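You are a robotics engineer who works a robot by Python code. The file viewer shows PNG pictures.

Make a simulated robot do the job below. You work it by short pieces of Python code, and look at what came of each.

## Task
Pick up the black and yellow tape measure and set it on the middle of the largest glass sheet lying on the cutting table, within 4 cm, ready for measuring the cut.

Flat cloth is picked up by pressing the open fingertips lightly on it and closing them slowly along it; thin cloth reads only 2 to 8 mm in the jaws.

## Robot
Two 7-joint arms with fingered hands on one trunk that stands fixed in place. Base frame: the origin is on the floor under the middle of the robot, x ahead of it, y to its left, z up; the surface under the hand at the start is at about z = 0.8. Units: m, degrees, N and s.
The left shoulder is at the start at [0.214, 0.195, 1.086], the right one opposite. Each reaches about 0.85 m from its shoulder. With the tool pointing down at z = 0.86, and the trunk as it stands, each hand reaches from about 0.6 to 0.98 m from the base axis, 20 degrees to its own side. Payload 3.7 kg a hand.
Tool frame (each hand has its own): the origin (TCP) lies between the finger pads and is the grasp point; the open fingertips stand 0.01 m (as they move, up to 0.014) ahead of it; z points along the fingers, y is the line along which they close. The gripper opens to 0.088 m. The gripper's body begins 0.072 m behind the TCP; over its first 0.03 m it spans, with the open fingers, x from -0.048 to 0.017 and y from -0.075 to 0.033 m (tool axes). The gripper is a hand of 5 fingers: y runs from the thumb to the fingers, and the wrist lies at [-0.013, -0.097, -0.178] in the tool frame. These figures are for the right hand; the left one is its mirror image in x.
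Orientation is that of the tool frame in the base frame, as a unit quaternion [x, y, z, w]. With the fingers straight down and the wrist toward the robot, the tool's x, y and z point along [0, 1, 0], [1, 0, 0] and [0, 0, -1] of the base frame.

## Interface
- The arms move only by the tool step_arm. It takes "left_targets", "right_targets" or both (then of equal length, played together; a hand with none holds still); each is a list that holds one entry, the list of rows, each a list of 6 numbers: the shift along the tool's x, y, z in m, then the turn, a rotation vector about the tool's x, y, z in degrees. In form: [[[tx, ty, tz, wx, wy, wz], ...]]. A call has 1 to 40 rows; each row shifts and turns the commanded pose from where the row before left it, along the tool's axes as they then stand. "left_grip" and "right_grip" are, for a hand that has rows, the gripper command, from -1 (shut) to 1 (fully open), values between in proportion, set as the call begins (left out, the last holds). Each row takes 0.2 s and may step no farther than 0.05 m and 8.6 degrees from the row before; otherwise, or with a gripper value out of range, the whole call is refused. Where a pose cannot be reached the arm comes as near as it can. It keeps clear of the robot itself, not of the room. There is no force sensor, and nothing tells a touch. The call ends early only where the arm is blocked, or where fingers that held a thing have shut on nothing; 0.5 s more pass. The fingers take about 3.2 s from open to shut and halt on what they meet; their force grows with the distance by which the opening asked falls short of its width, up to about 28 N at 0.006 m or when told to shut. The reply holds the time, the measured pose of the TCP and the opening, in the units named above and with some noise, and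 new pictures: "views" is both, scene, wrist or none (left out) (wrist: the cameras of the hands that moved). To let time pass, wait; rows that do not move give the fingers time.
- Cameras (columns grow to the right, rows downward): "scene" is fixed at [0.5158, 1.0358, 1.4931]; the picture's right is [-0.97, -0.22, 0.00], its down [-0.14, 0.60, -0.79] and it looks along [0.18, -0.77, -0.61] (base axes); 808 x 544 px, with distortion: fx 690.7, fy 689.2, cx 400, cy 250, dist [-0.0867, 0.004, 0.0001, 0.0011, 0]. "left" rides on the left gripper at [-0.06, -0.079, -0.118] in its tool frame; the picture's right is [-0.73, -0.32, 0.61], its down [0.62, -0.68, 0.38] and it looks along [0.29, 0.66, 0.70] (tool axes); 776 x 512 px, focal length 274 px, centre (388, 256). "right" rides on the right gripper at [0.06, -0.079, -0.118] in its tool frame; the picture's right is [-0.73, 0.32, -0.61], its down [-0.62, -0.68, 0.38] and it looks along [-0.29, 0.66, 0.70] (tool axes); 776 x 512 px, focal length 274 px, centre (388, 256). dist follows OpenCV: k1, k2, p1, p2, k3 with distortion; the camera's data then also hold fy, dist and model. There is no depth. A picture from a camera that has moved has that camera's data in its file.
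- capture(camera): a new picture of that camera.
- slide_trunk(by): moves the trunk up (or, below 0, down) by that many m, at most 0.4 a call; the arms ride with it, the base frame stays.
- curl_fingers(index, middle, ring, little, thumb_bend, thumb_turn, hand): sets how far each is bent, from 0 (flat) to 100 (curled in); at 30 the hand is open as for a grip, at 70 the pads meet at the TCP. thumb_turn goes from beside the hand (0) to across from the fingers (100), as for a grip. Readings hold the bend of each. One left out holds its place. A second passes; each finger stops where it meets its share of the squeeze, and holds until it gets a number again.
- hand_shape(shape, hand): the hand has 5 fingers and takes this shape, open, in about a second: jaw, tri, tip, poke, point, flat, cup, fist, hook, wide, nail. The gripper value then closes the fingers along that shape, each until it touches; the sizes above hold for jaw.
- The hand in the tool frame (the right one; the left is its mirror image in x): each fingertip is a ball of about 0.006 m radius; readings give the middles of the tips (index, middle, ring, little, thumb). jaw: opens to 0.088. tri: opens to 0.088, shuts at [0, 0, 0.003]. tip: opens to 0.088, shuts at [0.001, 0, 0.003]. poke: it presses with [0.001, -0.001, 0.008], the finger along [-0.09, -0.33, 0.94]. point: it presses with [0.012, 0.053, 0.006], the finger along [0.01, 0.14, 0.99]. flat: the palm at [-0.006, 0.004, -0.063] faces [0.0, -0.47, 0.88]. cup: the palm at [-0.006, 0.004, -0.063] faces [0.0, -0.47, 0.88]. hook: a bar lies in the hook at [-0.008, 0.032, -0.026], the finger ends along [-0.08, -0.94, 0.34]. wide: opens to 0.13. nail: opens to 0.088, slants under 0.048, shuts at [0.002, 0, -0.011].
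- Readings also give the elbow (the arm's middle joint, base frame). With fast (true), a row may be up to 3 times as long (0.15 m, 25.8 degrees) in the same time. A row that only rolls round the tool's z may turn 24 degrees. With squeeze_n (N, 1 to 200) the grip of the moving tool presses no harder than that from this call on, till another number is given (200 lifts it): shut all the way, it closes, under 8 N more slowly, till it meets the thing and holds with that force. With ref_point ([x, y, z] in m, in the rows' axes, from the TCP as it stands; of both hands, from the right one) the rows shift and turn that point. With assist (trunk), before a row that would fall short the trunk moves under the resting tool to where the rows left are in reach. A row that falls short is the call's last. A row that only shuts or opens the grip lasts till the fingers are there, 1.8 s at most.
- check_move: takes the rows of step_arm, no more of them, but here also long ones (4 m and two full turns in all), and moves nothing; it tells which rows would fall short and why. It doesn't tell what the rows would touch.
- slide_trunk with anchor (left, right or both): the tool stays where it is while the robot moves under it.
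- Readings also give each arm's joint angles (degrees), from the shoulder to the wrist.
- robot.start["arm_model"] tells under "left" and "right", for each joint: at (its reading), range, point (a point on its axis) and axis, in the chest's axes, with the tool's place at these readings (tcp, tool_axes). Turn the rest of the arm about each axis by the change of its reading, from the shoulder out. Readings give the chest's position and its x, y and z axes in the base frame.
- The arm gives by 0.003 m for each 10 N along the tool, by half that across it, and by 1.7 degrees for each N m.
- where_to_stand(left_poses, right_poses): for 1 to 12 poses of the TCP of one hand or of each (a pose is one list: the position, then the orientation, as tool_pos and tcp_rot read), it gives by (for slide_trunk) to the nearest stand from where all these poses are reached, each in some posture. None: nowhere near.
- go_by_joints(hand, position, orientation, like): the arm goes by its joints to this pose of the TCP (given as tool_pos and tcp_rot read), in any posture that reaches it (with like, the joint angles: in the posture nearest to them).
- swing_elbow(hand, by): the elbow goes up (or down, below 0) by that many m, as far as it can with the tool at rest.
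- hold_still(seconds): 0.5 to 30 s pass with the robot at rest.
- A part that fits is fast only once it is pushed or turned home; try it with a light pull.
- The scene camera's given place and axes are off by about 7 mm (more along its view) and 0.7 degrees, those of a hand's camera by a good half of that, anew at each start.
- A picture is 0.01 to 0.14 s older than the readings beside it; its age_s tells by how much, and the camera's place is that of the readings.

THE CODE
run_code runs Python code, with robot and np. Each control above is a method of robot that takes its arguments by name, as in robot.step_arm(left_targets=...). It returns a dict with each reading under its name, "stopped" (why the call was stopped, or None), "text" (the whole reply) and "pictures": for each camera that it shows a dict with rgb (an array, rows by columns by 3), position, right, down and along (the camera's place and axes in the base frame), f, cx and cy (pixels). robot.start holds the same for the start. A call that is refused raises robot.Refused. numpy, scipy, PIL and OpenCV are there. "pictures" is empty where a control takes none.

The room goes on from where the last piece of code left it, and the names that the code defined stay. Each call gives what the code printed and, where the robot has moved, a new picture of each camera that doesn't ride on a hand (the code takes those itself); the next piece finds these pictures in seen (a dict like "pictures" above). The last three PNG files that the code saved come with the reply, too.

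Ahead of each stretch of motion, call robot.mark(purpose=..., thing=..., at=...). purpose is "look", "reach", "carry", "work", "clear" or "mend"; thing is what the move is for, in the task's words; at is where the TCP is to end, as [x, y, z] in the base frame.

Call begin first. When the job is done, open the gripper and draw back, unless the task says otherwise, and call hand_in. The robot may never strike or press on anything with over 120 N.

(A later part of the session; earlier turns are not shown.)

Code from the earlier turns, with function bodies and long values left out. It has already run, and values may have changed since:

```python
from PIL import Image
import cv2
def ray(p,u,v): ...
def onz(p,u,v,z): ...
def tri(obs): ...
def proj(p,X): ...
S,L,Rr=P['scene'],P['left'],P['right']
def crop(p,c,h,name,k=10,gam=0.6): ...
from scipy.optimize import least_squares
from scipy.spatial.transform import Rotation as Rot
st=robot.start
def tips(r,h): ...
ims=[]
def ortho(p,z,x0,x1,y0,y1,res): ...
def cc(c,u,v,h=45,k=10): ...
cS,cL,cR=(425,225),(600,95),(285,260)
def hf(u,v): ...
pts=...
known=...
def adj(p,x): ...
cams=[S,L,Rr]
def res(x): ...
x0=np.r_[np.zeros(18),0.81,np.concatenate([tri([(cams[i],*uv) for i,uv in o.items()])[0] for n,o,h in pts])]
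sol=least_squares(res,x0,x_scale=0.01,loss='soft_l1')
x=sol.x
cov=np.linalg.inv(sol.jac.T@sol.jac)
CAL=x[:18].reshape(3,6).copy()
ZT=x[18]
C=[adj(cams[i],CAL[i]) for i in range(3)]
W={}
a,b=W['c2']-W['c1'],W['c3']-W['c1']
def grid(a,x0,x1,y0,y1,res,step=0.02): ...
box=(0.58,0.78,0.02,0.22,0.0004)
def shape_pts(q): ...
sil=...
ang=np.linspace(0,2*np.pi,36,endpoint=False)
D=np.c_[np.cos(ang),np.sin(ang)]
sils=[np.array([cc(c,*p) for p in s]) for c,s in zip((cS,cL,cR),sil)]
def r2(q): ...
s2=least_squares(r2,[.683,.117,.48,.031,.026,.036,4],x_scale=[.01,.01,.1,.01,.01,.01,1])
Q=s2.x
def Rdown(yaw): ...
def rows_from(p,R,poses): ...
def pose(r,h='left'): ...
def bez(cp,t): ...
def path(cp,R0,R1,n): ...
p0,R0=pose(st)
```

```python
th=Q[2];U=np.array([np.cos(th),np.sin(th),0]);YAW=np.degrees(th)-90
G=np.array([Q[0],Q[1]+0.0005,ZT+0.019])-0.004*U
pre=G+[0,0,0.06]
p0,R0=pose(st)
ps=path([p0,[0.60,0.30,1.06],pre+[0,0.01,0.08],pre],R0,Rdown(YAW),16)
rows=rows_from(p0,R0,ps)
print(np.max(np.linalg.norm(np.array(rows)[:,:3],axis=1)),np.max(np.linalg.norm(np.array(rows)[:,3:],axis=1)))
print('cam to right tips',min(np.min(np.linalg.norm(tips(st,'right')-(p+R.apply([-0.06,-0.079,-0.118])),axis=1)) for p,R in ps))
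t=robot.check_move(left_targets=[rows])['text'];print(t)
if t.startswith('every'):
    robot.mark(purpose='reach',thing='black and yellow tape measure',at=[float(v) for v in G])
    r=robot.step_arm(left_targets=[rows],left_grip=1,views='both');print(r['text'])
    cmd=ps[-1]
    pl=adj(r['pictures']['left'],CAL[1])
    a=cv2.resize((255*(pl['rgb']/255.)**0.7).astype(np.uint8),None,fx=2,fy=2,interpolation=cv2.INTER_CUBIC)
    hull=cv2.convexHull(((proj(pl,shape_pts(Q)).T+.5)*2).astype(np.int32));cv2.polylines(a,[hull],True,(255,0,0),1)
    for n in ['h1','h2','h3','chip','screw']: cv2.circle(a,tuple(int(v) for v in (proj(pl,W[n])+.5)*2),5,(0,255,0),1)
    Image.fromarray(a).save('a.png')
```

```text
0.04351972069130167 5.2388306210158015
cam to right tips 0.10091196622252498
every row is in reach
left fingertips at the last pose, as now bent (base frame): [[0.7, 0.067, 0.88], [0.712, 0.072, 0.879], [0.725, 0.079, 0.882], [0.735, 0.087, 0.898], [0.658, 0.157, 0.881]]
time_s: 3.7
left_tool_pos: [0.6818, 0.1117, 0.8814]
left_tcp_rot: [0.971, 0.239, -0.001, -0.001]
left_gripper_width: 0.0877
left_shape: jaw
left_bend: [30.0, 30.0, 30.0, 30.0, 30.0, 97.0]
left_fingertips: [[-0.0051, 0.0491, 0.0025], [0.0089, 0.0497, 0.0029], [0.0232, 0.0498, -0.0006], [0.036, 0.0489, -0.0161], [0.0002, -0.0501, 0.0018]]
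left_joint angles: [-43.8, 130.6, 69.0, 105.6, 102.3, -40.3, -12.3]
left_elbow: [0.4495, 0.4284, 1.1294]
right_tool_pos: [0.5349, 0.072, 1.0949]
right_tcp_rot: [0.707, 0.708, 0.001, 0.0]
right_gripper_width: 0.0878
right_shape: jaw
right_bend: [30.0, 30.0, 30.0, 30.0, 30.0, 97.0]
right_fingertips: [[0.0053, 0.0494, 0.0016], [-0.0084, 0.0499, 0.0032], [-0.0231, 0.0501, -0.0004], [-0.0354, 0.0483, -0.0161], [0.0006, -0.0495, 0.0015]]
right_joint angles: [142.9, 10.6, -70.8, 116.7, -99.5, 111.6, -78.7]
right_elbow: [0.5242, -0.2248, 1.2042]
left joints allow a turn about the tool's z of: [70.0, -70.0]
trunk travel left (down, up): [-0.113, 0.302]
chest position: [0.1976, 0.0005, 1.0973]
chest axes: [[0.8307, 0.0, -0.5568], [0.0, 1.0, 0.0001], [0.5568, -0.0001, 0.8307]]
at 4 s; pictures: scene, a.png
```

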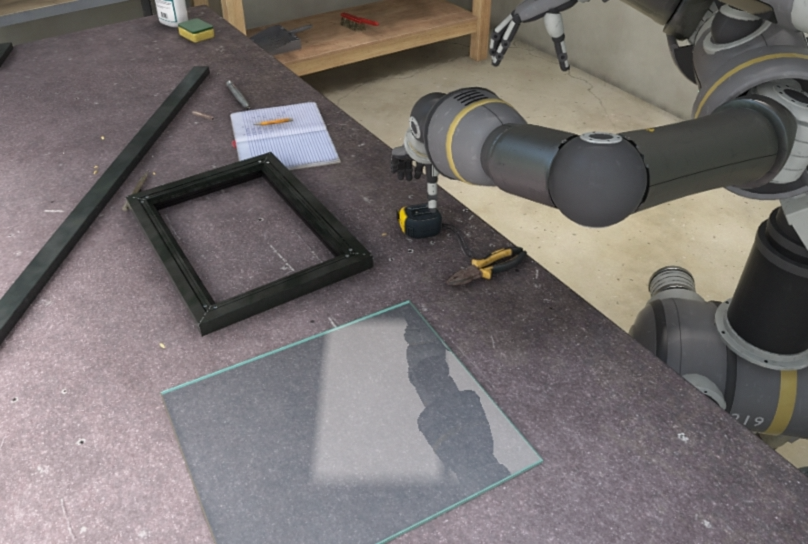

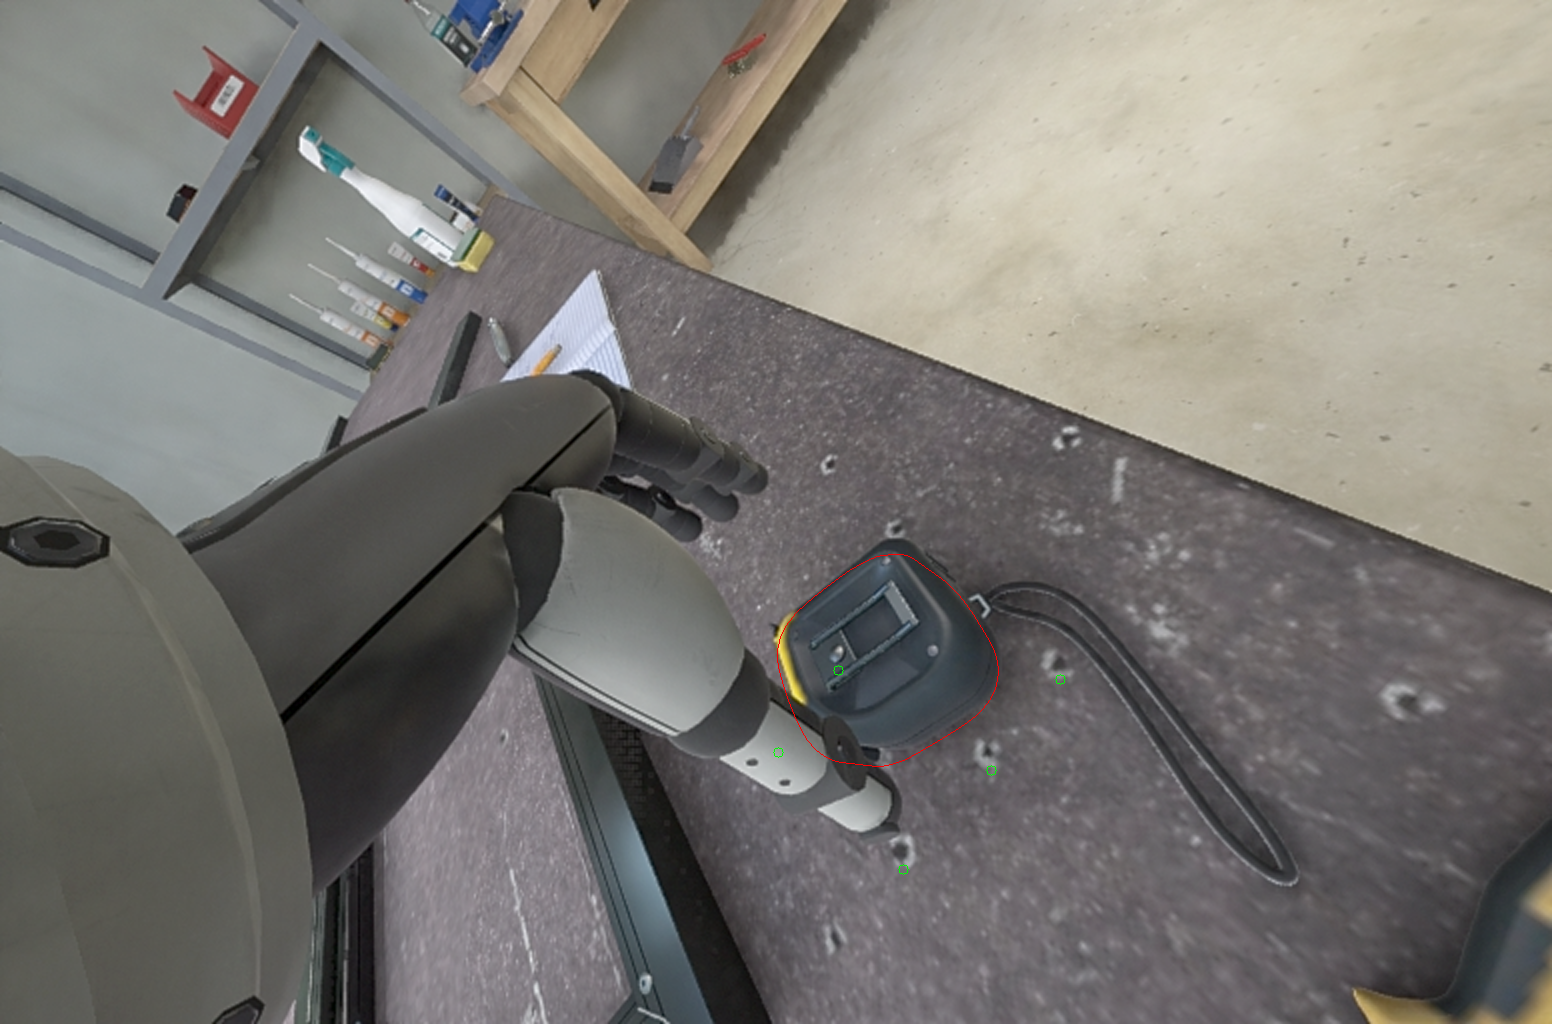

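```python
r1=r;L2=r['pictures']['left'];print({k:v for k,v in L2.items() if k!='rgb'})
pts=[p for p in pts if p[0]!='h4']
ex={'h1':hf(901,850),'h2':hf(987,750),'h3':hf(1058,663),'screw':hf(838,653),'fr1':hf(645,984)}
for n,o,h in pts:
    if n in ex:o[3]=ex[n]
    if n=='fr1': o.pop(1,None)
pts+=[('h5',{2:cc(cR,722,658),3:hf(895,527)},0),('h6',{2:hf(681,562),3:hf(830,464),0:cc(cS,314,170)},0),('h7',{2:hf(602,644),3:hf(1068,437),0:cc(cS,857,303)},0),
('strap',{1:hf(1223,290),2:hf(423,569),3:hf(1291,883)},None)]
cams=[S,L,Rr,L2];ci=[0,1,2,1]
def res(x):
    cs=[adj(cams[i],x[6*ci[i]:6*ci[i]+6]) for i in range(4)];r=[]
    cs[3]=adj(cs[3],x[-6:]);r+=list(x[-6:-3]/0.001)+list(x[-3:]/np.radians(0.15))
    for i,s in enumerate([1,.6,.6]): r+=list(x[6*i:6*i+3]/(np.array([.005,.005,.009])*s))+list(x[6*i+3:6*i+6]/(np.radians(0.5)*s))
    for j,(n,o,h) in enumerate(pts):
        X=x[19+3*j:22+3*j]
        for i,uv in o.items(): r+=list((proj(cs[i],X)-uv)/0.6)
        if h is not None: r.append((X[2]-x[18]-h)/0.001)
    for i,X,uv in known: r+=list((proj(cs[i],X)-uv)/(1.2 if i==0 else 2.5))
    return np.array(r)
x0=np.r_[np.zeros(18),0.81,np.concatenate([tri([(cams[i],*uv) for i,uv in o.items()])[0] for n,o,h in pts]),np.zeros(6)]
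sol=least_squares(res,x0,x_scale=0.01,loss='soft_l1');x=sol.x
cov=np.linalg.inv(sol.jac.T@sol.jac)
print('cost',sol.cost,'table',x[18],np.sqrt(cov[18,18]));print(x[:18].reshape(3,6),x[-6:])
CAL=x[:18].reshape(3,6).copy();ZT=x[18]
C=[adj(cams[i],CAL[ci[i]]) for i in range(4)];C[3]=adj(C[3],x[-6:])
for j,(n,o,h) in enumerate(pts):
    W[n]=x[19+3*j:22+3*j];print(n,W[n],[np.round(proj(C[i],W[n])-uv,1) for i,uv in o.items()])
print([np.round(proj(C[i],X)-uv,1) for i,X,uv in known])
print('mid',(W['c2']+W['c3'])/2)
s2=least_squares(r2,Q,x_scale=[.01,.01,.1,.01,.01,.01,1]);Q=s2.x;print(Q,np.degrees(Q[2]),np.std(s2.fun))
a=cv2.resize((255*(L2['rgb']/255.)**0.7).astype(np.uint8),None,fx=2,fy=2,interpolation=cv2.INTER_CUBIC)
hull=cv2.convexHull(((proj(C[3],shape_pts(Q)).T+.5)*2).astype(np.int32));cv2.polylines(a,[hull],True,(255,0,0),1)
Image.fromarray(a[400:950,600:1350]).save('a.png')
Image.fromarray(np.vstack([np.hstack([grid(ortho(p,z,*box),*box) for p in C[1:]]) for z in (ZT,ZT+0.035)])).save('b.png')
```

```text
{'position': array([0.5914, 0.155 , 0.9997]), 'right': array([-0.7938, -0.0499, -0.606 ]), 'down': array([ 0.2357,  0.8934, -0.3824]), 'along': array([ 0.5605, -0.4464, -0.6975]), 'f': 273.5, 'cx': 388.0, 'cy': 256.0, 'age_s': 0.13}
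cost 29.978409184098904 table 0.8006453756756061 0.0016059517189459707
[[-0.0004  0.0028 -0.0047 -0.0051  0.0069  0.0102]
 [ 0.0005  0.0013  0.0077 -0.0093 -0.0005 -0.003 ]
 [ 0.0026  0.0015  0.002  -0.01    0.0032 -0.0031]] [-0.0001  0.0017 -0.0003 -0.0083 -0.0014 -0.0017]
c1 [0.6671 0.2964 0.8035] [array([-0.5, -0.3]), array([0.5, 0.1]), array([-0.3, -0.1])]
c2 [0.9445 0.5398 0.8042] [array([-0.3,  0. ]), array([ 0.4, -0.2]), array([-0.4,  0.3])]
c3 [0.4563 0.5376 0.8034] [array([-0.1, -0.2]), array([-0.1,  0.3])]
chip [0.7417 0.1404 0.8016] [array([ 0.1, -0.1]), array([0.1, 0.2]), array([ 0.1, -0.2])]
chip2 [0.9854 0.459  0.8016] [array([0.1, 0.2]), array([ 0.3, -0. ]), array([ 0.3, -0.4])]
h1 [0.6896 0.1745 0.8011] [array([0.1, 0.1]), array([-0.3,  0.3]), array([-0. ,  0.2]), array([-0.1, -0.1])]
h2 [0.6585 0.1439 0.8003] [array([-0.1, -0. ]), array([ 0.3, -0.5]), array([0.2, 0.2]), array([0. , 0.3])]
h3 [0.6336 0.1181 0.8008] [array([0.4, 0.2]), array([ 0.1, -0.1]), array([0. , 0.3]), array([-0.2,  0.2])]
screw [0.6909 0.1178 0.8388] [array([ 0.3, -0.5]), array([-0.3,  0.6]), array([0.6, 0.4]), array([-0. ,  0.1])]
fr1 [0.7758 0.2227 0.8263] [array([-0.2, -0. ]), array([2.6, 3.4]), array([0. , 0.3])]
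fr2 [0.9995 0.0003 0.8298] [array([-0.1,  0.3]), array([ 0.1, -0.4]), array([-0.3, -0.1])]
splat [0.2884 0.4688 0.801 ] [array([0.1, 0.2]), array([ 0.1, -0.2])]
h5 [0.6868 0.0592 0.8008] [array([0.7, 0. ]), array([0.2, 0.2])]
h6 [0.7199 0.0177 0.8003] [array([-0.3, -0.3]), array([-0.1, -0.2]), array([ 0.1, -0.1])]
h7 [0.6181 0.0387 0.8003] [array([-0.2, -0.1]), array([-0., -0.]), array([ 0. , -0.3])]
strap [0.5919 0.1701 0.8029] [array([-0.8, -0. ]), array([-1.5, -0.9]), array([ 0.1, -0.5])]
[array([-0.3,  0.2]), array([ 0.7, -0.1]), array([-0.6,  1.2]), array([-0.1,  1. ]), array([-0.1, -1.3]), array([-0.3, -1.3]), array([-0.8, -1.2]), array([ 0.4, -0.4]), array([-0.6, -0.4]), array([-0.3, -1.1])]
mid [0.7004 0.5387 0.8038]
[0.6851 0.1118 0.4807 0.0324 0.0279 0.0383 3.3385] 27.541921027142585 0.8983225751071425
at 4 s; pictures: a.png, b.png
```

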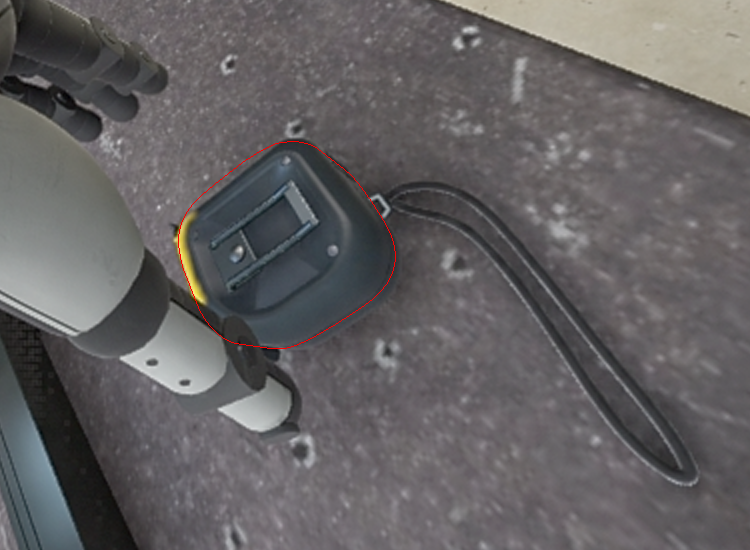

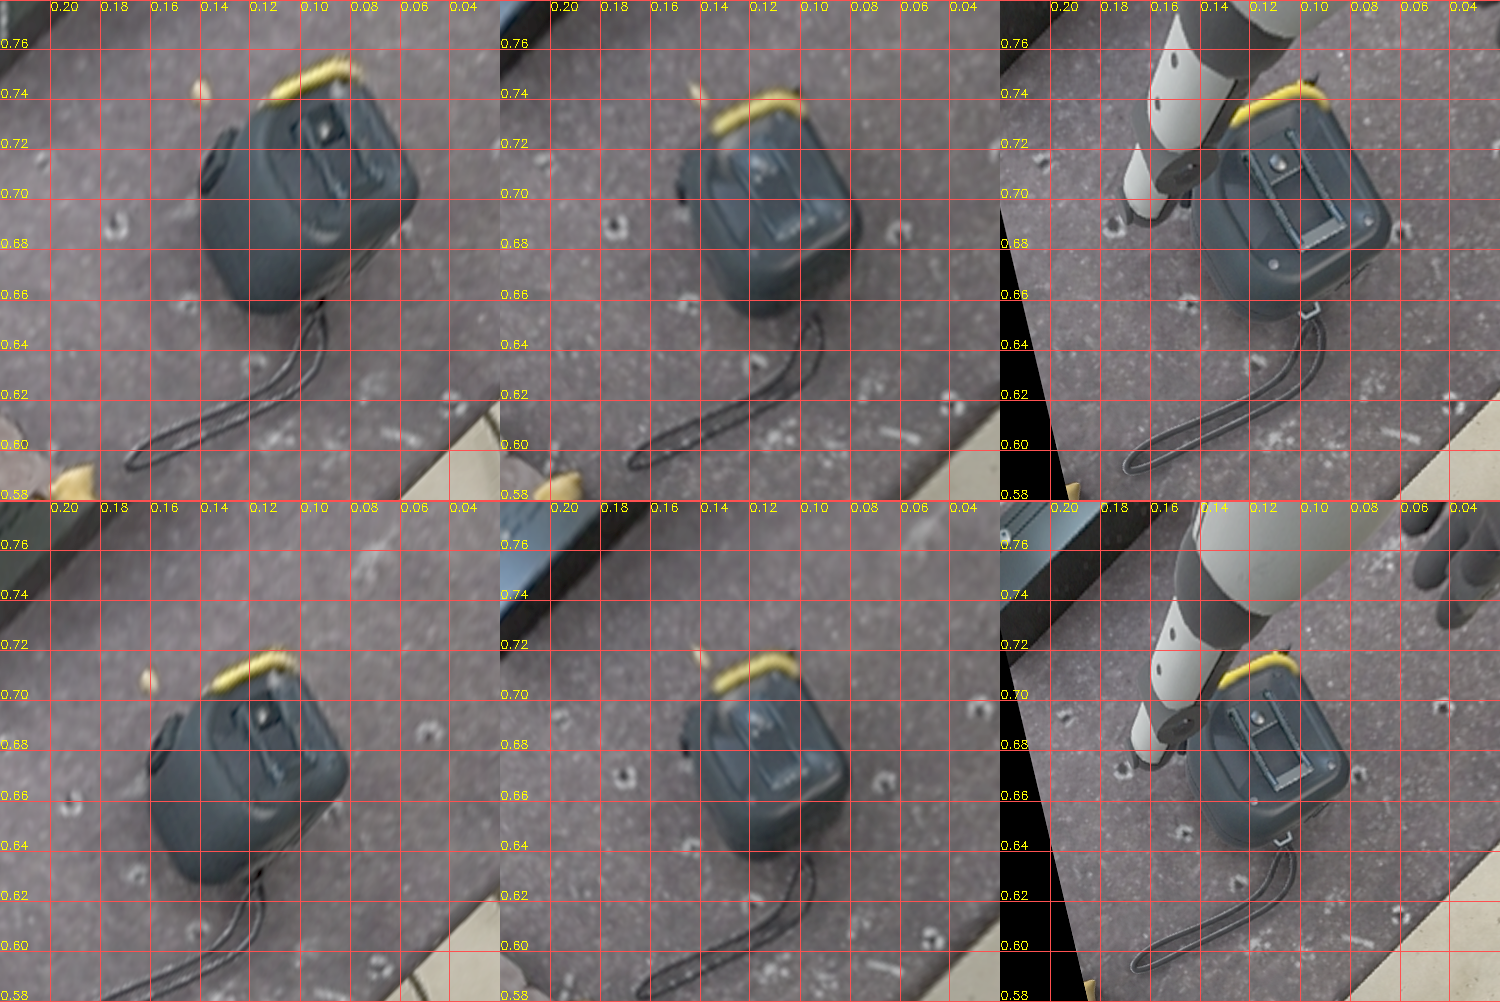

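```python
G=np.array([Q[0],Q[1]-0.0005,ZT+0.018])-0.004*U
ps=path([cmd[0],G],cmd[1],cmd[1],5)
r=robot.step_arm(left_targets=[rows_from(*cmd,ps)]);cmd=ps[-1]
print(r['stopped'],r['left_tool_pos'],G)
if r['stopped'] is None:
    r=robot.step_arm(left_targets=[[[0]*6]],left_grip=-1,squeeze_n=18,views='both');print(r['text'])
    rg=r
    Image.fromarray(cv2.resize((255*(r['pictures']['left']['rgb']/255.)**0.7).astype(np.uint8),None,fx=2,fy=2,interpolation=cv2.INTER_CUBIC)).save('a.png')
```

```text
None [0.6826, 0.1106, 0.816] [0.6815 0.1095 0.8186]
time_s: 7.4
left_tool_pos: [0.6826, 0.1102, 0.8173]
left_tcp_rot: [0.971, 0.24, 0.0, -0.001]
left_gripper_width: 0.0472
left_shape: jaw
left_bend: [47.0, 48.0, 49.0, 50.0, 52.0, 99.0]
left_fingertips: [[-0.0055, 0.0313, 0.0027], [0.0092, 0.0308, 0.0031], [0.023, 0.0284, -0.0008], [0.0355, 0.0298, -0.0097], [-0.0016, -0.0321, 0.0033]]
left_joint angles: [-49.4, 132.7, 65.1, 103.5, 97.7, -33.1, -12.2]
left_elbow: [0.461, 0.4196, 1.1036]
right_tool_pos: [0.535, 0.0722, 1.0947]
right_tcp_rot: [0.707, 0.708, 0.001, 0.0]
right_gripper_width: 0.0878
right_shape: jaw
right_bend: [30.0, 30.0, 30.0, 30.0, 30.0, 97.0]
right_fingertips: [[0.0053, 0.0494, 0.0016], [-0.0084, 0.0499, 0.0032], [-0.0231, 0.0501, -0.0004], [-0.0354, 0.0483, -0.0161], [0.0006, -0.0495, 0.0015]]
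right_joint angles: [142.9, 10.6, -70.8, 116.7, -99.5, 111.6, -78.7]
right_elbow: [0.5237, -0.2259, 1.2062]
left joints allow a turn about the tool's z of: [60.0, 0.0]
trunk travel left (down, up): [-0.113, 0.302]
chest position: [0.1977, 0.0006, 1.0972]
chest axes: [[0.8306, 0.0, -0.5569], [0.0, 1.0, 0.0], [0.5569, 0.0, 0.8306]]
at 7 s; pictures: scene, a.png
```

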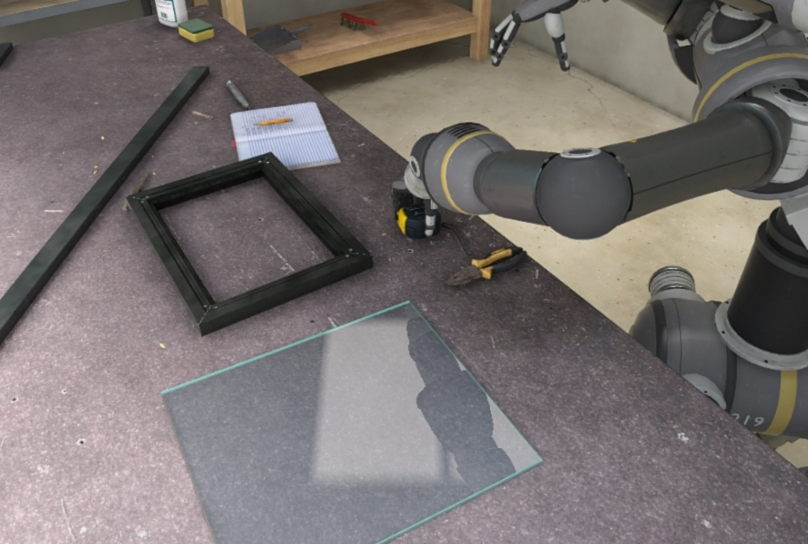

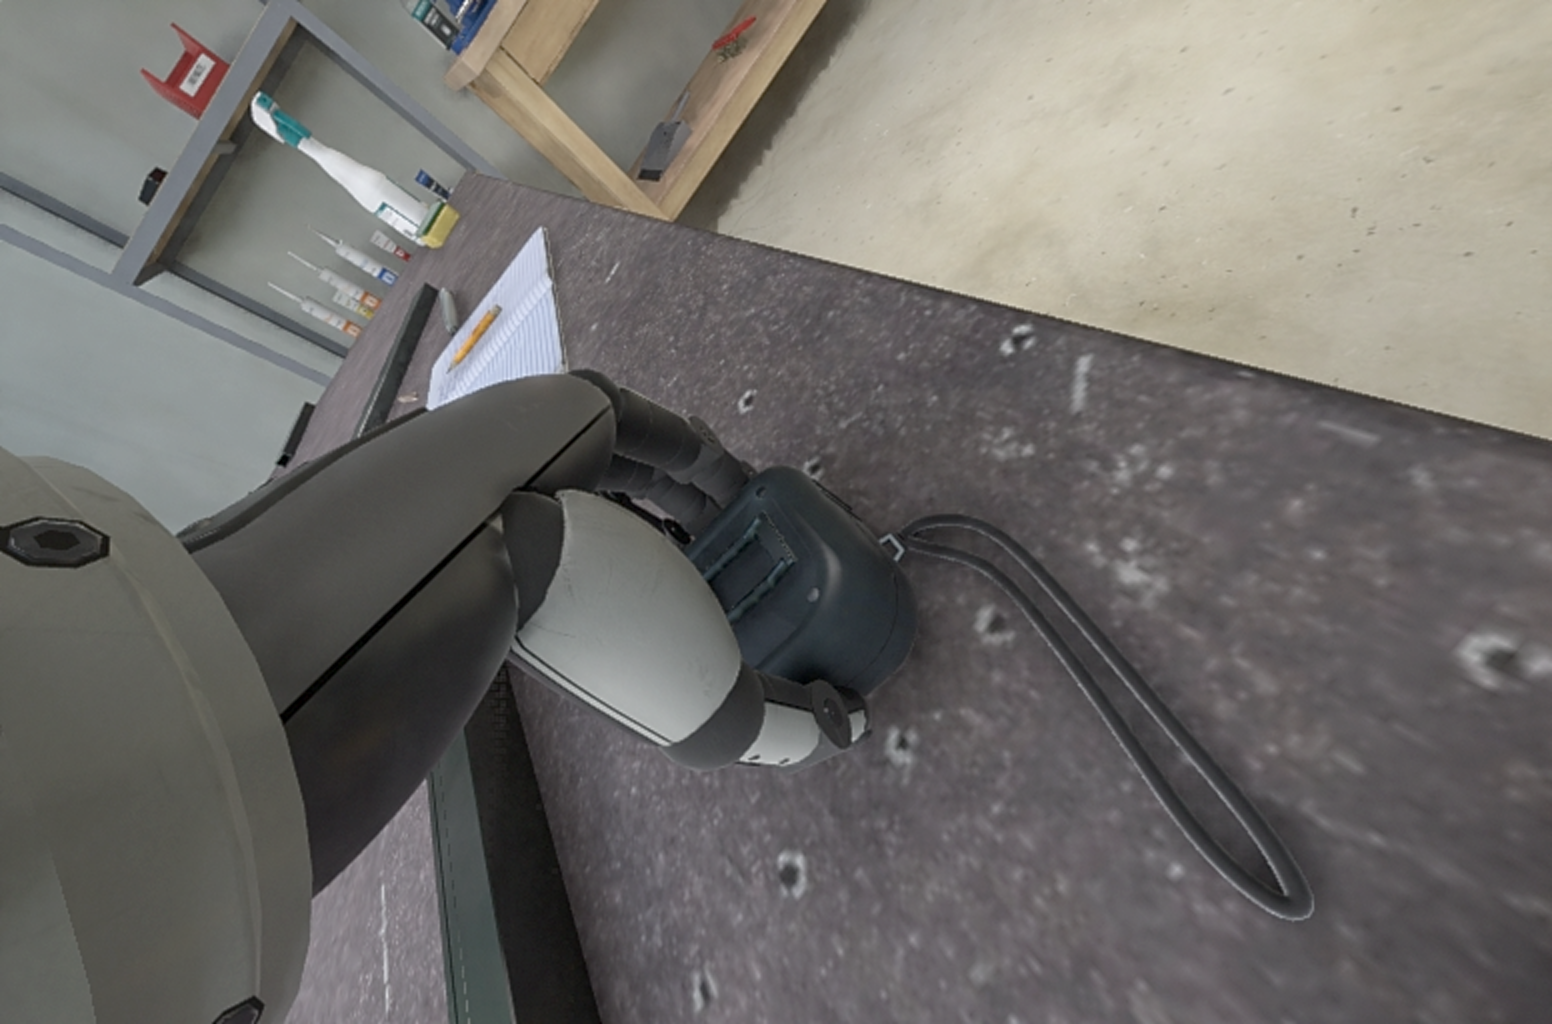

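```python
MID=(W['c2']+W['c3'])/2
up=G+[0,0.012,0.075]
ps=path([cmd[0],G+[0,0,0.05],up],cmd[1],cmd[1],5)
rows=rows_from(*cmd,ps)
t=robot.check_move(left_targets=[rows])['text'];print(t)
if t.startswith('every'):
    robot.mark(purpose='carry',thing='black and yellow tape measure',at=[float(MID[0]),float(MID[1]),float(G[2]+0.004)])
    r=robot.step_arm(left_targets=[rows],views='both');cmd=ps[-1];print(r['text'])
    Image.fromarray(cv2.resize((255*(r['pictures']['left']['rgb']/255.)**0.7).astype(np.uint8),None,fx=2,fy=2,interpolation=cv2.INTER_CUBIC)).save('a.png')
    for y2 in (-20,0,20):
        e=np.array([MID[0],MID[1],0.85])
        ps=path([cmd[0],cmd[0]+[0,0.1,0.04],e+[0,-0.03,0.09],e],cmd[1],Rdown(y2),16)+[(e-[0,0,0.03],Rdown(y2))]
        print(y2,robot.check_move(left_targets=[rows_from(*cmd,ps)])['text'])
```

```text
every row is in reach
left fingertips at the last pose, as now bent (base frame): [[0.692, 0.092, 0.89], [0.705, 0.099, 0.89], [0.716, 0.107, 0.893], [0.727, 0.112, 0.903], [0.666, 0.15, 0.891]]
time_s: 8.8
left_tool_pos: [0.6821, 0.1222, 0.8952]
left_tcp_rot: [0.971, 0.24, 0.0, -0.001]
left_gripper_width: 0.0459
left_shape: jaw
left_bend: [47.0, 48.0, 49.0, 52.0, 51.0, 99.0]
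left_fingertips: [[-0.0055, 0.0313, 0.0027], [0.0105, 0.0303, 0.0026], [0.023, 0.0284, -0.0008], [0.0358, 0.0282, -0.0114], [-0.0016, -0.0321, 0.0033]]
left_joint angles: [-42.7, 129.0, 69.9, 105.7, 104.3, -42.3, -14.1]
left_elbow: [0.4422, 0.4375, 1.1313]
right_tool_pos: [0.535, 0.0722, 1.0947]
right_tcp_rot: [0.707, 0.708, 0.001, 0.0]
right_gripper_width: 0.0878
right_shape: jaw
right_bend: [30.0, 30.0, 30.0, 30.0, 30.0, 97.0]
right_fingertips: [[0.0053, 0.0494, 0.0016], [-0.0084, 0.0499, 0.0032], [-0.0231, 0.0501, -0.0004], [-0.0354, 0.0483, -0.0161], [0.0006, -0.0495, 0.0015]]
right_joint angles: [142.8, 10.6, -70.8, 116.7, -99.5, 111.5, -78.7]
right_elbow: [0.5243, -0.2261, 1.2057]
left joints allow a turn about the tool's z of: [70.0, -70.0]
trunk travel left (down, up): [-0.113, 0.302]
chest position: [0.197, 0.0007, 1.0983]
chest axes: [[0.831, 0.0, -0.5562], [0.0, 1.0, 0.0], [0.5562, 0.0, 0.831]]
-20 every row is in reach
left fingertips at the last pose, as now bent (base frame): [[0.728, 0.524, 0.817], [0.732, 0.538, 0.817], [0.736, 0.551, 0.82], [0.739, 0.563, 0.831], [0.67, 0.549, 0.817]]
0 every row is in reach
left fingertips at the last pose, as now bent (base frame): [[0.732, 0.534, 0.817], [0.731, 0.549, 0.817], [0.73, 0.562, 0.82], [0.729, 0.575, 0.831], [0.669, 0.538, 0.817]]
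20 every row is in reach
left fingertips at the last pose, as now bent (base frame): [[0.732, 0.545, 0.817], [0.726, 0.559, 0.817], [0.72, 0.571, 0.82], [0.715, 0.583, 0.831], [0.671, 0.527, 0.817]]
at 9 s; pictures: scene, a.png
```

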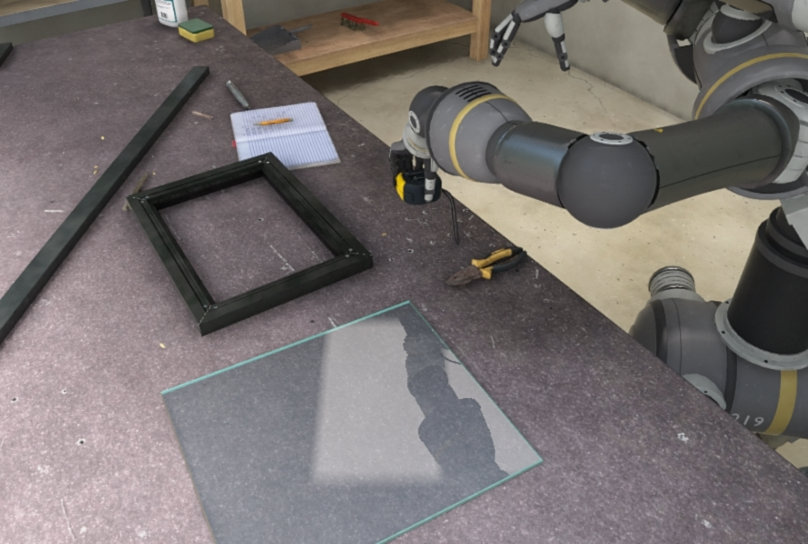

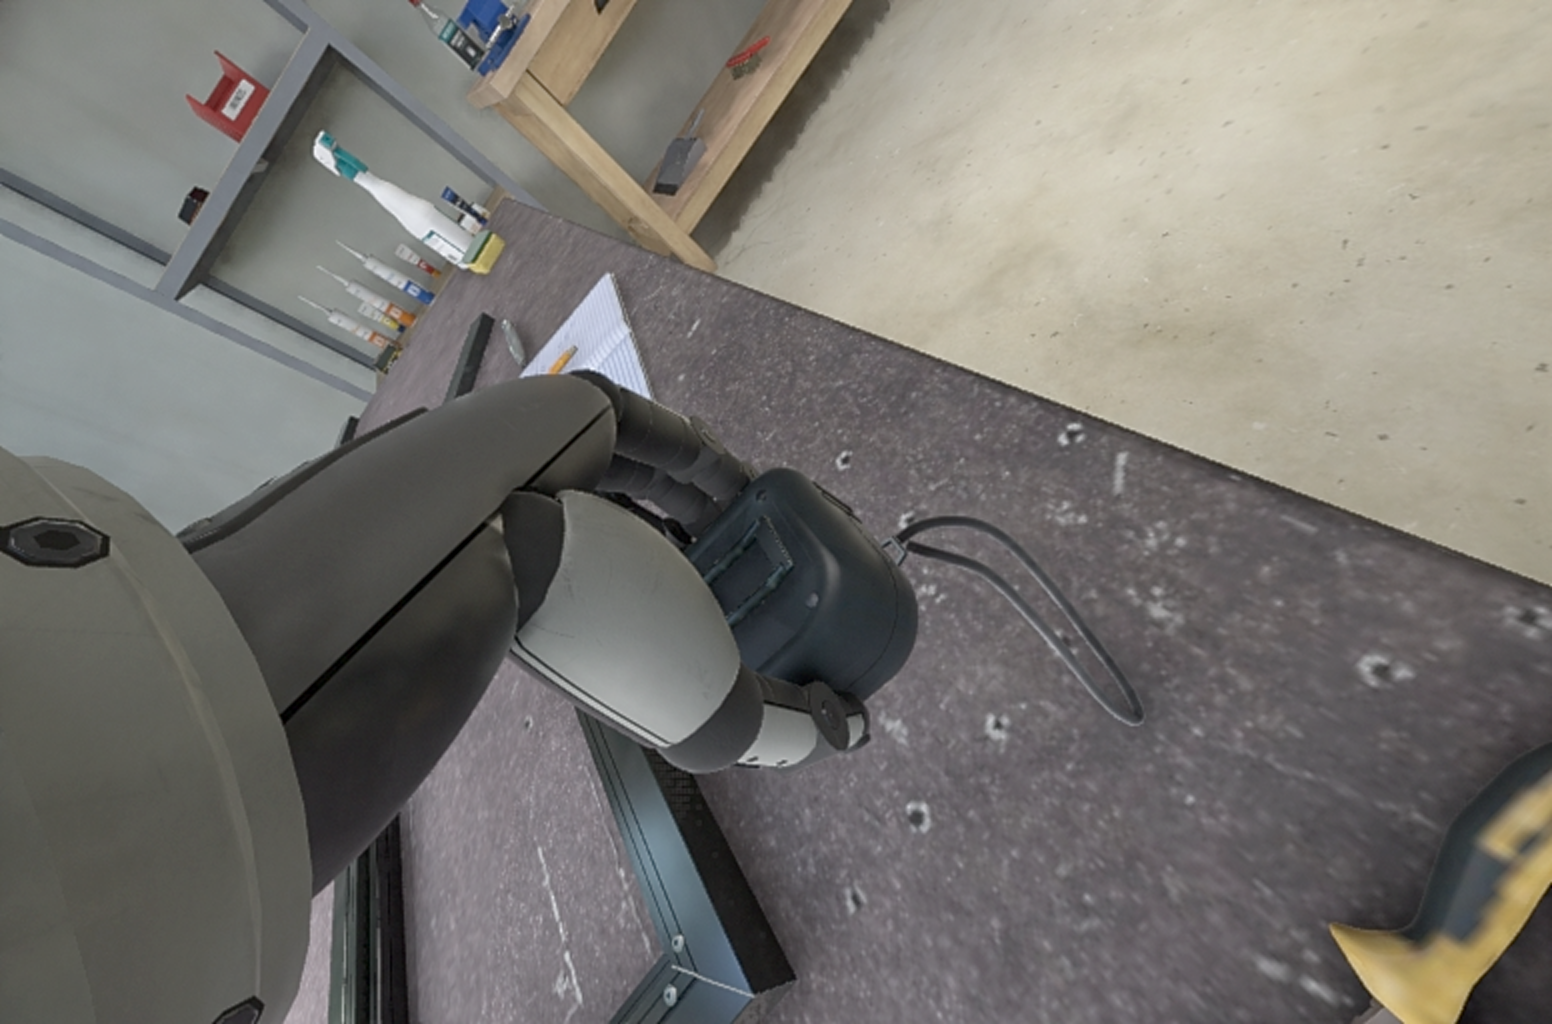

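```python
rl=r
sc=adj(robot.capture(camera='scene')['pictures']['scene'],CAL[0]);lc=adj(robot.capture(camera='left')['pictures']['left'],CAL[1])
crop(sc,(440,210),45,'a.png');crop(lc,(500,310),90,'b.png',k=5)
ring=tri([(sc,442,190),(lc,*hf(900,548))]);tip=tri([(sc,457,243),(lc,*hf(1138,722))])
V=np.array([-U[1],U[0],0])
print(ring,tip);d=tip[0]-ring[0];print(np.linalg.norm(d),d@U,d@V,d[2])
ring0=ring[0]-(np.array(rl['left_tool_pos'])-rg['left_tool_pos']);d=W['strap']-ring0;print(ring0,np.linalg.norm(d),d@U,d@V,d[2])
```

```text
(array([0.6526, 0.1049, 0.8802]), [np.float64(0.0018916686278071975), np.float64(0.0018916686278071762)]) (array([0.617 , 0.1405, 0.8022]), [np.float64(0.00046373808635310034), np.float64(0.00046373808635285835)])
0.09281389044318693 -0.01500223108640136 0.04802595706854725 -0.07799268407536808
[0.6531 0.0929 0.8023] 0.0984737642560427 -0.018376026257551976 0.09674222350451132 0.0005883002121459535
at 9 s; pictures: a.png, b.png
```

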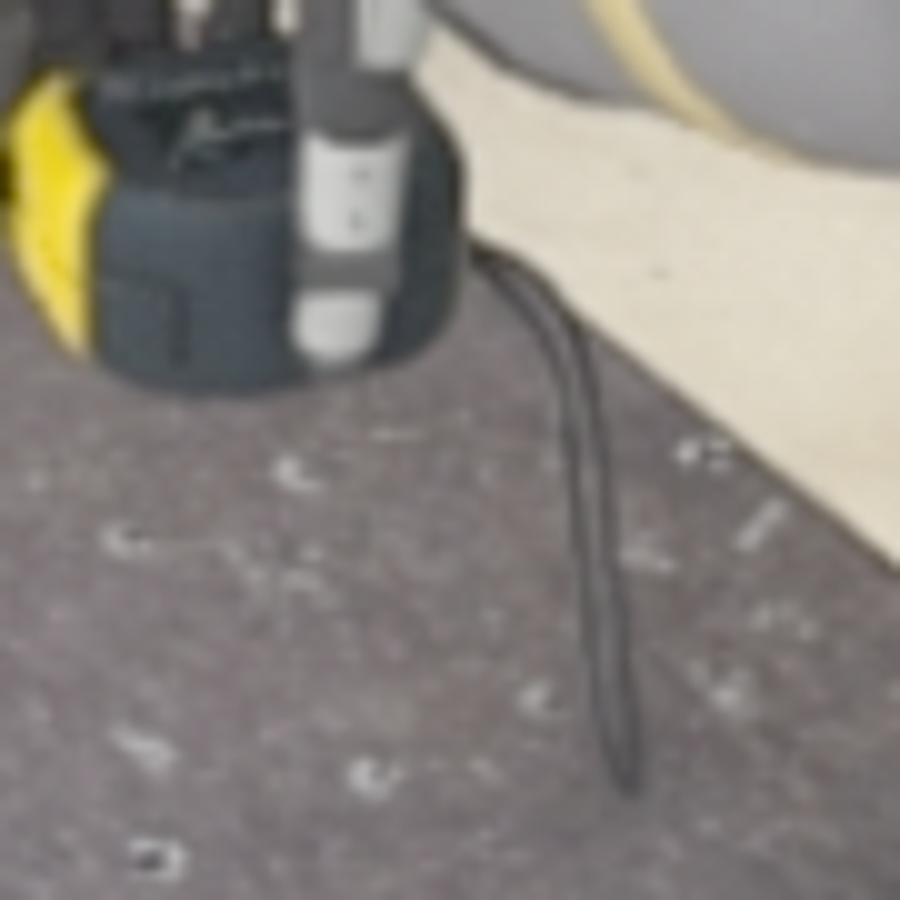

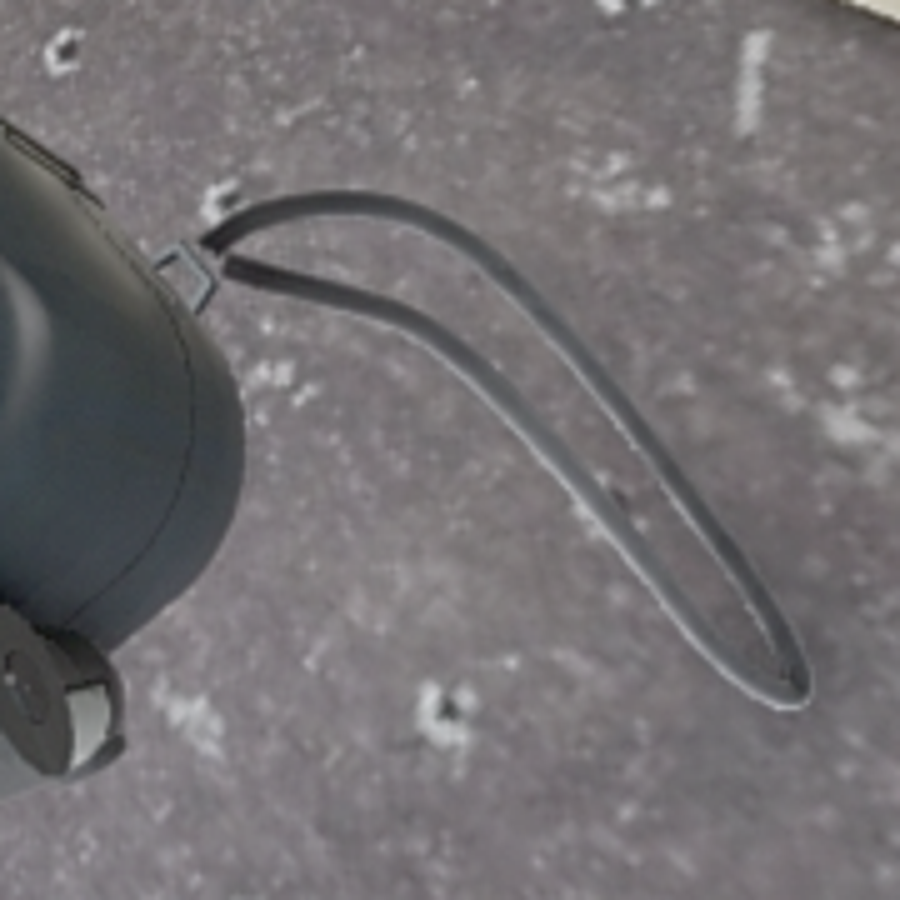

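```python
Y2=30;R2=Rdown(Y2)
off=cmd[1].inv().apply(np.array([Q[0],Q[1],G[2]])-G);print(off)
dirn=np.array([np.cos(np.radians(Y2+10)),np.sin(np.radians(Y2+10)),0])
E=np.array([MID[0],MID[1],G[2]+0.004])-R2.apply(off)+0.004*dirn
PRE=E-0.08*dirn+[0,0,0.12];print(E,PRE)
n=17
ps=path([cmd[0],cmd[0]+[0,0.01,0.10],[0.67,0.25,0.985],PRE+[-0.03,-0.07,0.025],PRE],cmd[1],R2,n)
rows=rows_from(*cmd,ps)
print(np.max(np.linalg.norm(np.array(rows)[:,:3],axis=1)),np.max(np.linalg.norm(np.array(rows)[:,3:],axis=1)))
print(np.array([p for p,_ in ps]))
t=robot.check_move(left_targets=[rows_from(*cmd,ps+path([PRE,E],R2,R2,6))])['text'];print(t)
if t.startswith('every'):
    r=robot.step_arm(left_targets=[rows],views='both');cmd=ps[-1];print(r['text'])
    Image.fromarray(cv2.resize((255*(r['pictures']['left']['rgb']/255.)**0.8).astype(np.uint8),None,fx=2,fy=2,interpolation=cv2.INTER_CUBIC)).save('a.png')
```

```text
[ 0.0042 -0.0004  0.    ]
[0.706  0.5378 0.8226] [0.6447 0.4864 0.9426]
0.03268906072437686 7.326493619538206
[[0.6815 0.123  0.9037]
 [0.6812 0.1273 0.9185]
 [0.6801 0.1373 0.9357]
 [0.6778 0.1548 0.9516]
 [0.6741 0.179  0.9631]
 [0.6693 0.2072 0.9701]
 [0.6638 0.2378 0.9736]
 [0.658  0.2696 0.9745]
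 [0.6523 0.3018 0.9735]
 [0.6469 0.3336 0.9711]
 [0.6423 0.3643 0.9677]
 [0.6388 0.3933 0.9637]
 [0.6369 0.4199 0.9591]
 [0.6367 0.4433 0.9544]
 [0.6384 0.4627 0.9498]
 [0.6415 0.4773 0.9457]
 [0.6447 0.4864 0.9426]]
every row is in reach
left fingertips at the last pose, as now bent (base frame): [[0.736, 0.549, 0.819], [0.728, 0.562, 0.819], [0.72, 0.573, 0.822], [0.713, 0.583, 0.833], [0.679, 0.521, 0.819]]
time_s: 12.7
left_tool_pos: [0.6448, 0.4876, 0.9435]
left_tcp_rot: [0.501, 0.865, 0.0, -0.002]
left_gripper_width: 0.0459
left_shape: jaw
left_bend: [47.0, 48.0, 49.0, 52.0, 52.0, 99.0]
left_fingertips: [[-0.0055, 0.0313, 0.0027], [0.0088, 0.0306, 0.0041], [0.023, 0.0284, -0.0008], [0.0358, 0.0282, -0.0114], [-0.0016, -0.0321, 0.0033]]
left_joint angles: [-17.4, 92.8, 55.8, 107.5, 63.8, -70.6, 53.9]
left_elbow: [0.2562, 0.5262, 1.1]
right_tool_pos: [0.5351, 0.0723, 1.0947]
right_tcp_rot: [0.707, 0.708, 0.001, 0.0]
right_gripper_width: 0.0878
right_shape: jaw
right_bend: [30.0, 30.0, 30.0, 30.0, 30.0, 97.0]
right_fingertips: [[0.0053, 0.0494, 0.0016], [-0.0084, 0.0499, 0.0032], [-0.0231, 0.0501, -0.0004], [-0.0354, 0.0483, -0.0161], [0.0006, -0.0495, 0.0015]]
right_joint angles: [143.0, 10.6, -70.7, 116.7, -99.5, 111.6, -78.7]
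right_elbow: [0.5223, -0.2295, 1.202]
left joints allow a turn about the tool's z of: [190.0, -160.0]
trunk travel left (down, up): [-0.113, 0.302]
chest position: [0.1975, 0.0008, 1.0978]
chest axes: [[0.8301, 0.0, -0.5576], [0.0, 1.0, -0.0001], [0.5576, 0.0001, 0.8301]]
at 13 s; pictures: scene, a.png
```

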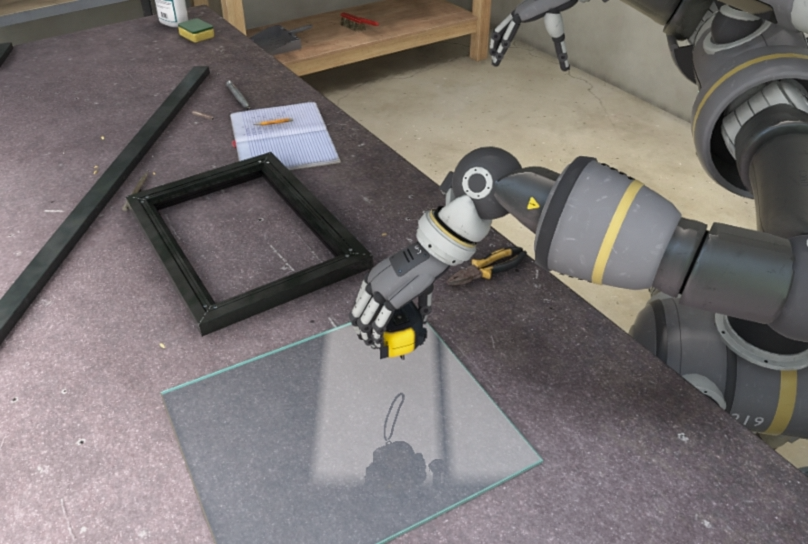

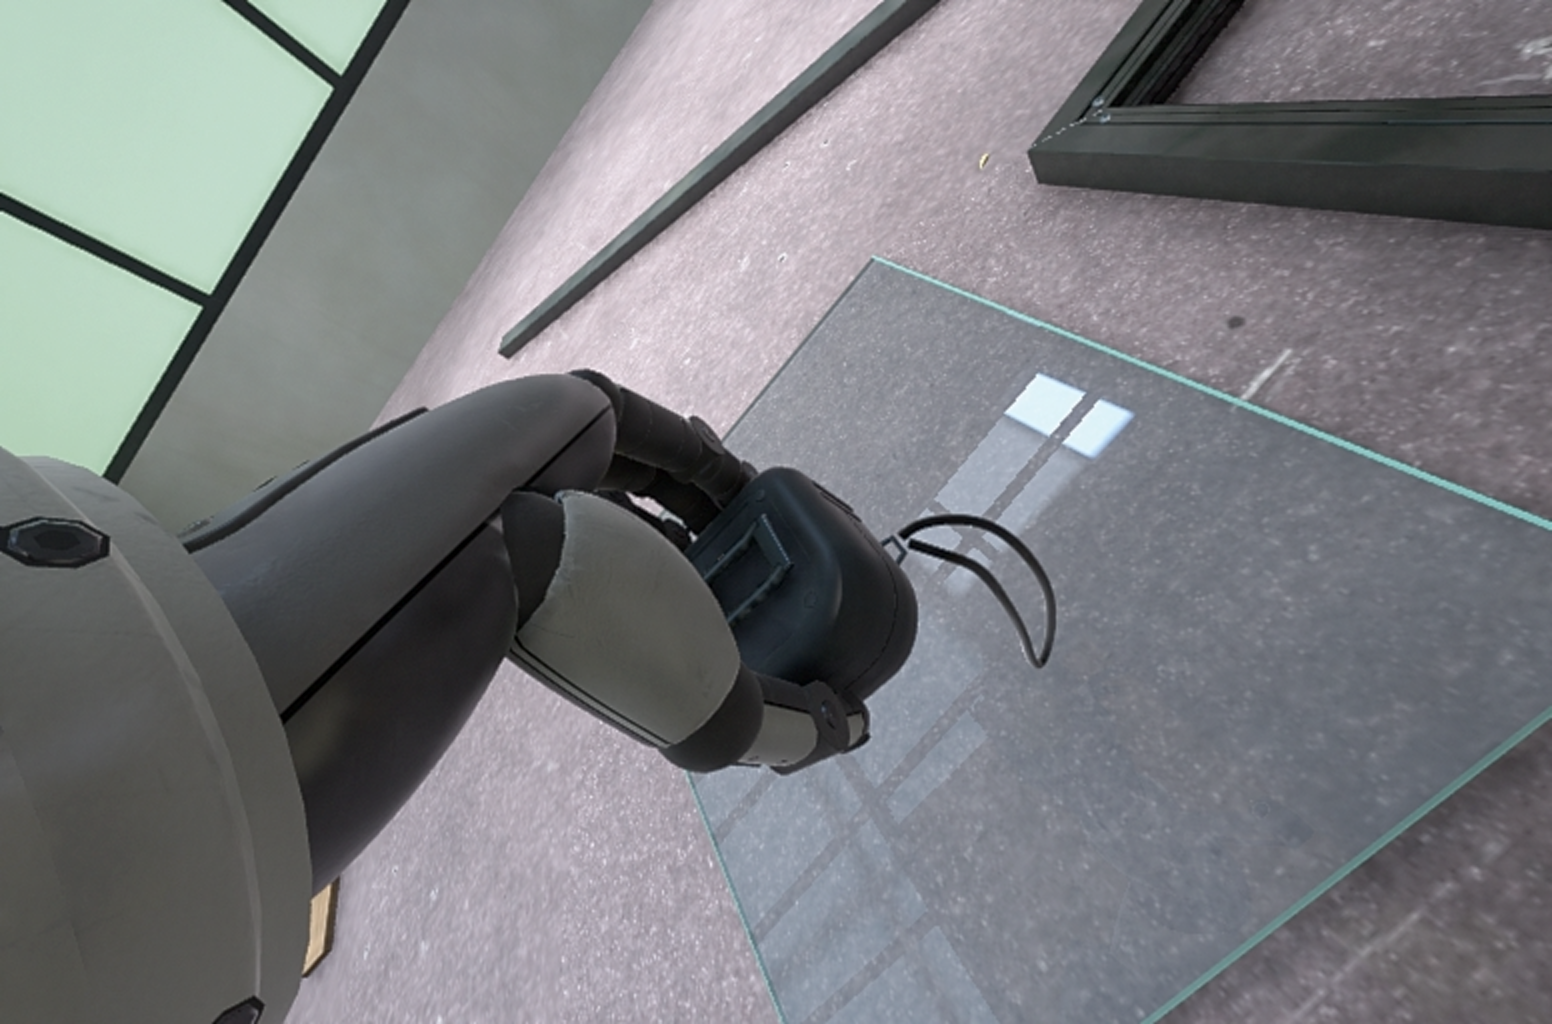

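```python
sc=adj(robot.capture(camera='scene')['pictures']['scene'],CAL[0]);lc=adj(robot.capture(camera='left')['pictures']['left'],CAL[1])
def mir(p,z):
    q=dict(p);m=np.array([1,1,-1.])
    for k in ('right','down','along'):q[k]=p[k]*m
    q['position']=p['position']*m+[0,0,2*z];return q
tip=tri([(mir(sc,0.8045),402,394),(lc,*hf(1038,666))]);print(tip,R2.inv().apply(tip[0]-r['left_tool_pos']))
print('c2',onz(lc,*hf(873,257),0.8045),W['c2'],'chip2',onz(lc,*hf(984,160),0.8015),W['chip2'])
bx=(0.40,1.0,0.25,0.85,0.001)
ims=[]
c4=W['c2']+W['c3']-W['c1']
for p in (sc,lc):
    a=ortho(p,0.8045,*bx).copy()
    px=lambda X:(int((bx[3]-X[1])/bx[4]),int((bx[1]-X[0])/bx[4]))
    cv2.polylines(a,[np.array([px(X) for X in (W['c1'],W['c2'],c4,W['c3'])])],True,(255,0,0),1);cv2.circle(a,px(MID),40,(255,0,0),1);ims.append(a)
Image.fromarray(np.hstack(ims)).save('a.png')
crop(lc,(690,240),40,'b.png',gam=1);crop(sc,(400,380),90,'c.png',k=5)
```

```text
(array([0.6459, 0.4515, 0.8342]), [np.float64(0.0028301325707199678), np.float64(0.0028301325707198)]) [-0.0318 -0.017   0.1093]
c2 [0.9461 0.5401 0.8045] [0.9445 0.5398 0.8042] chip2 [0.9868 0.4585 0.8015] [0.9854 0.459  0.8016]
at 14 s; pictures: a.png, b.png, c.png
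```

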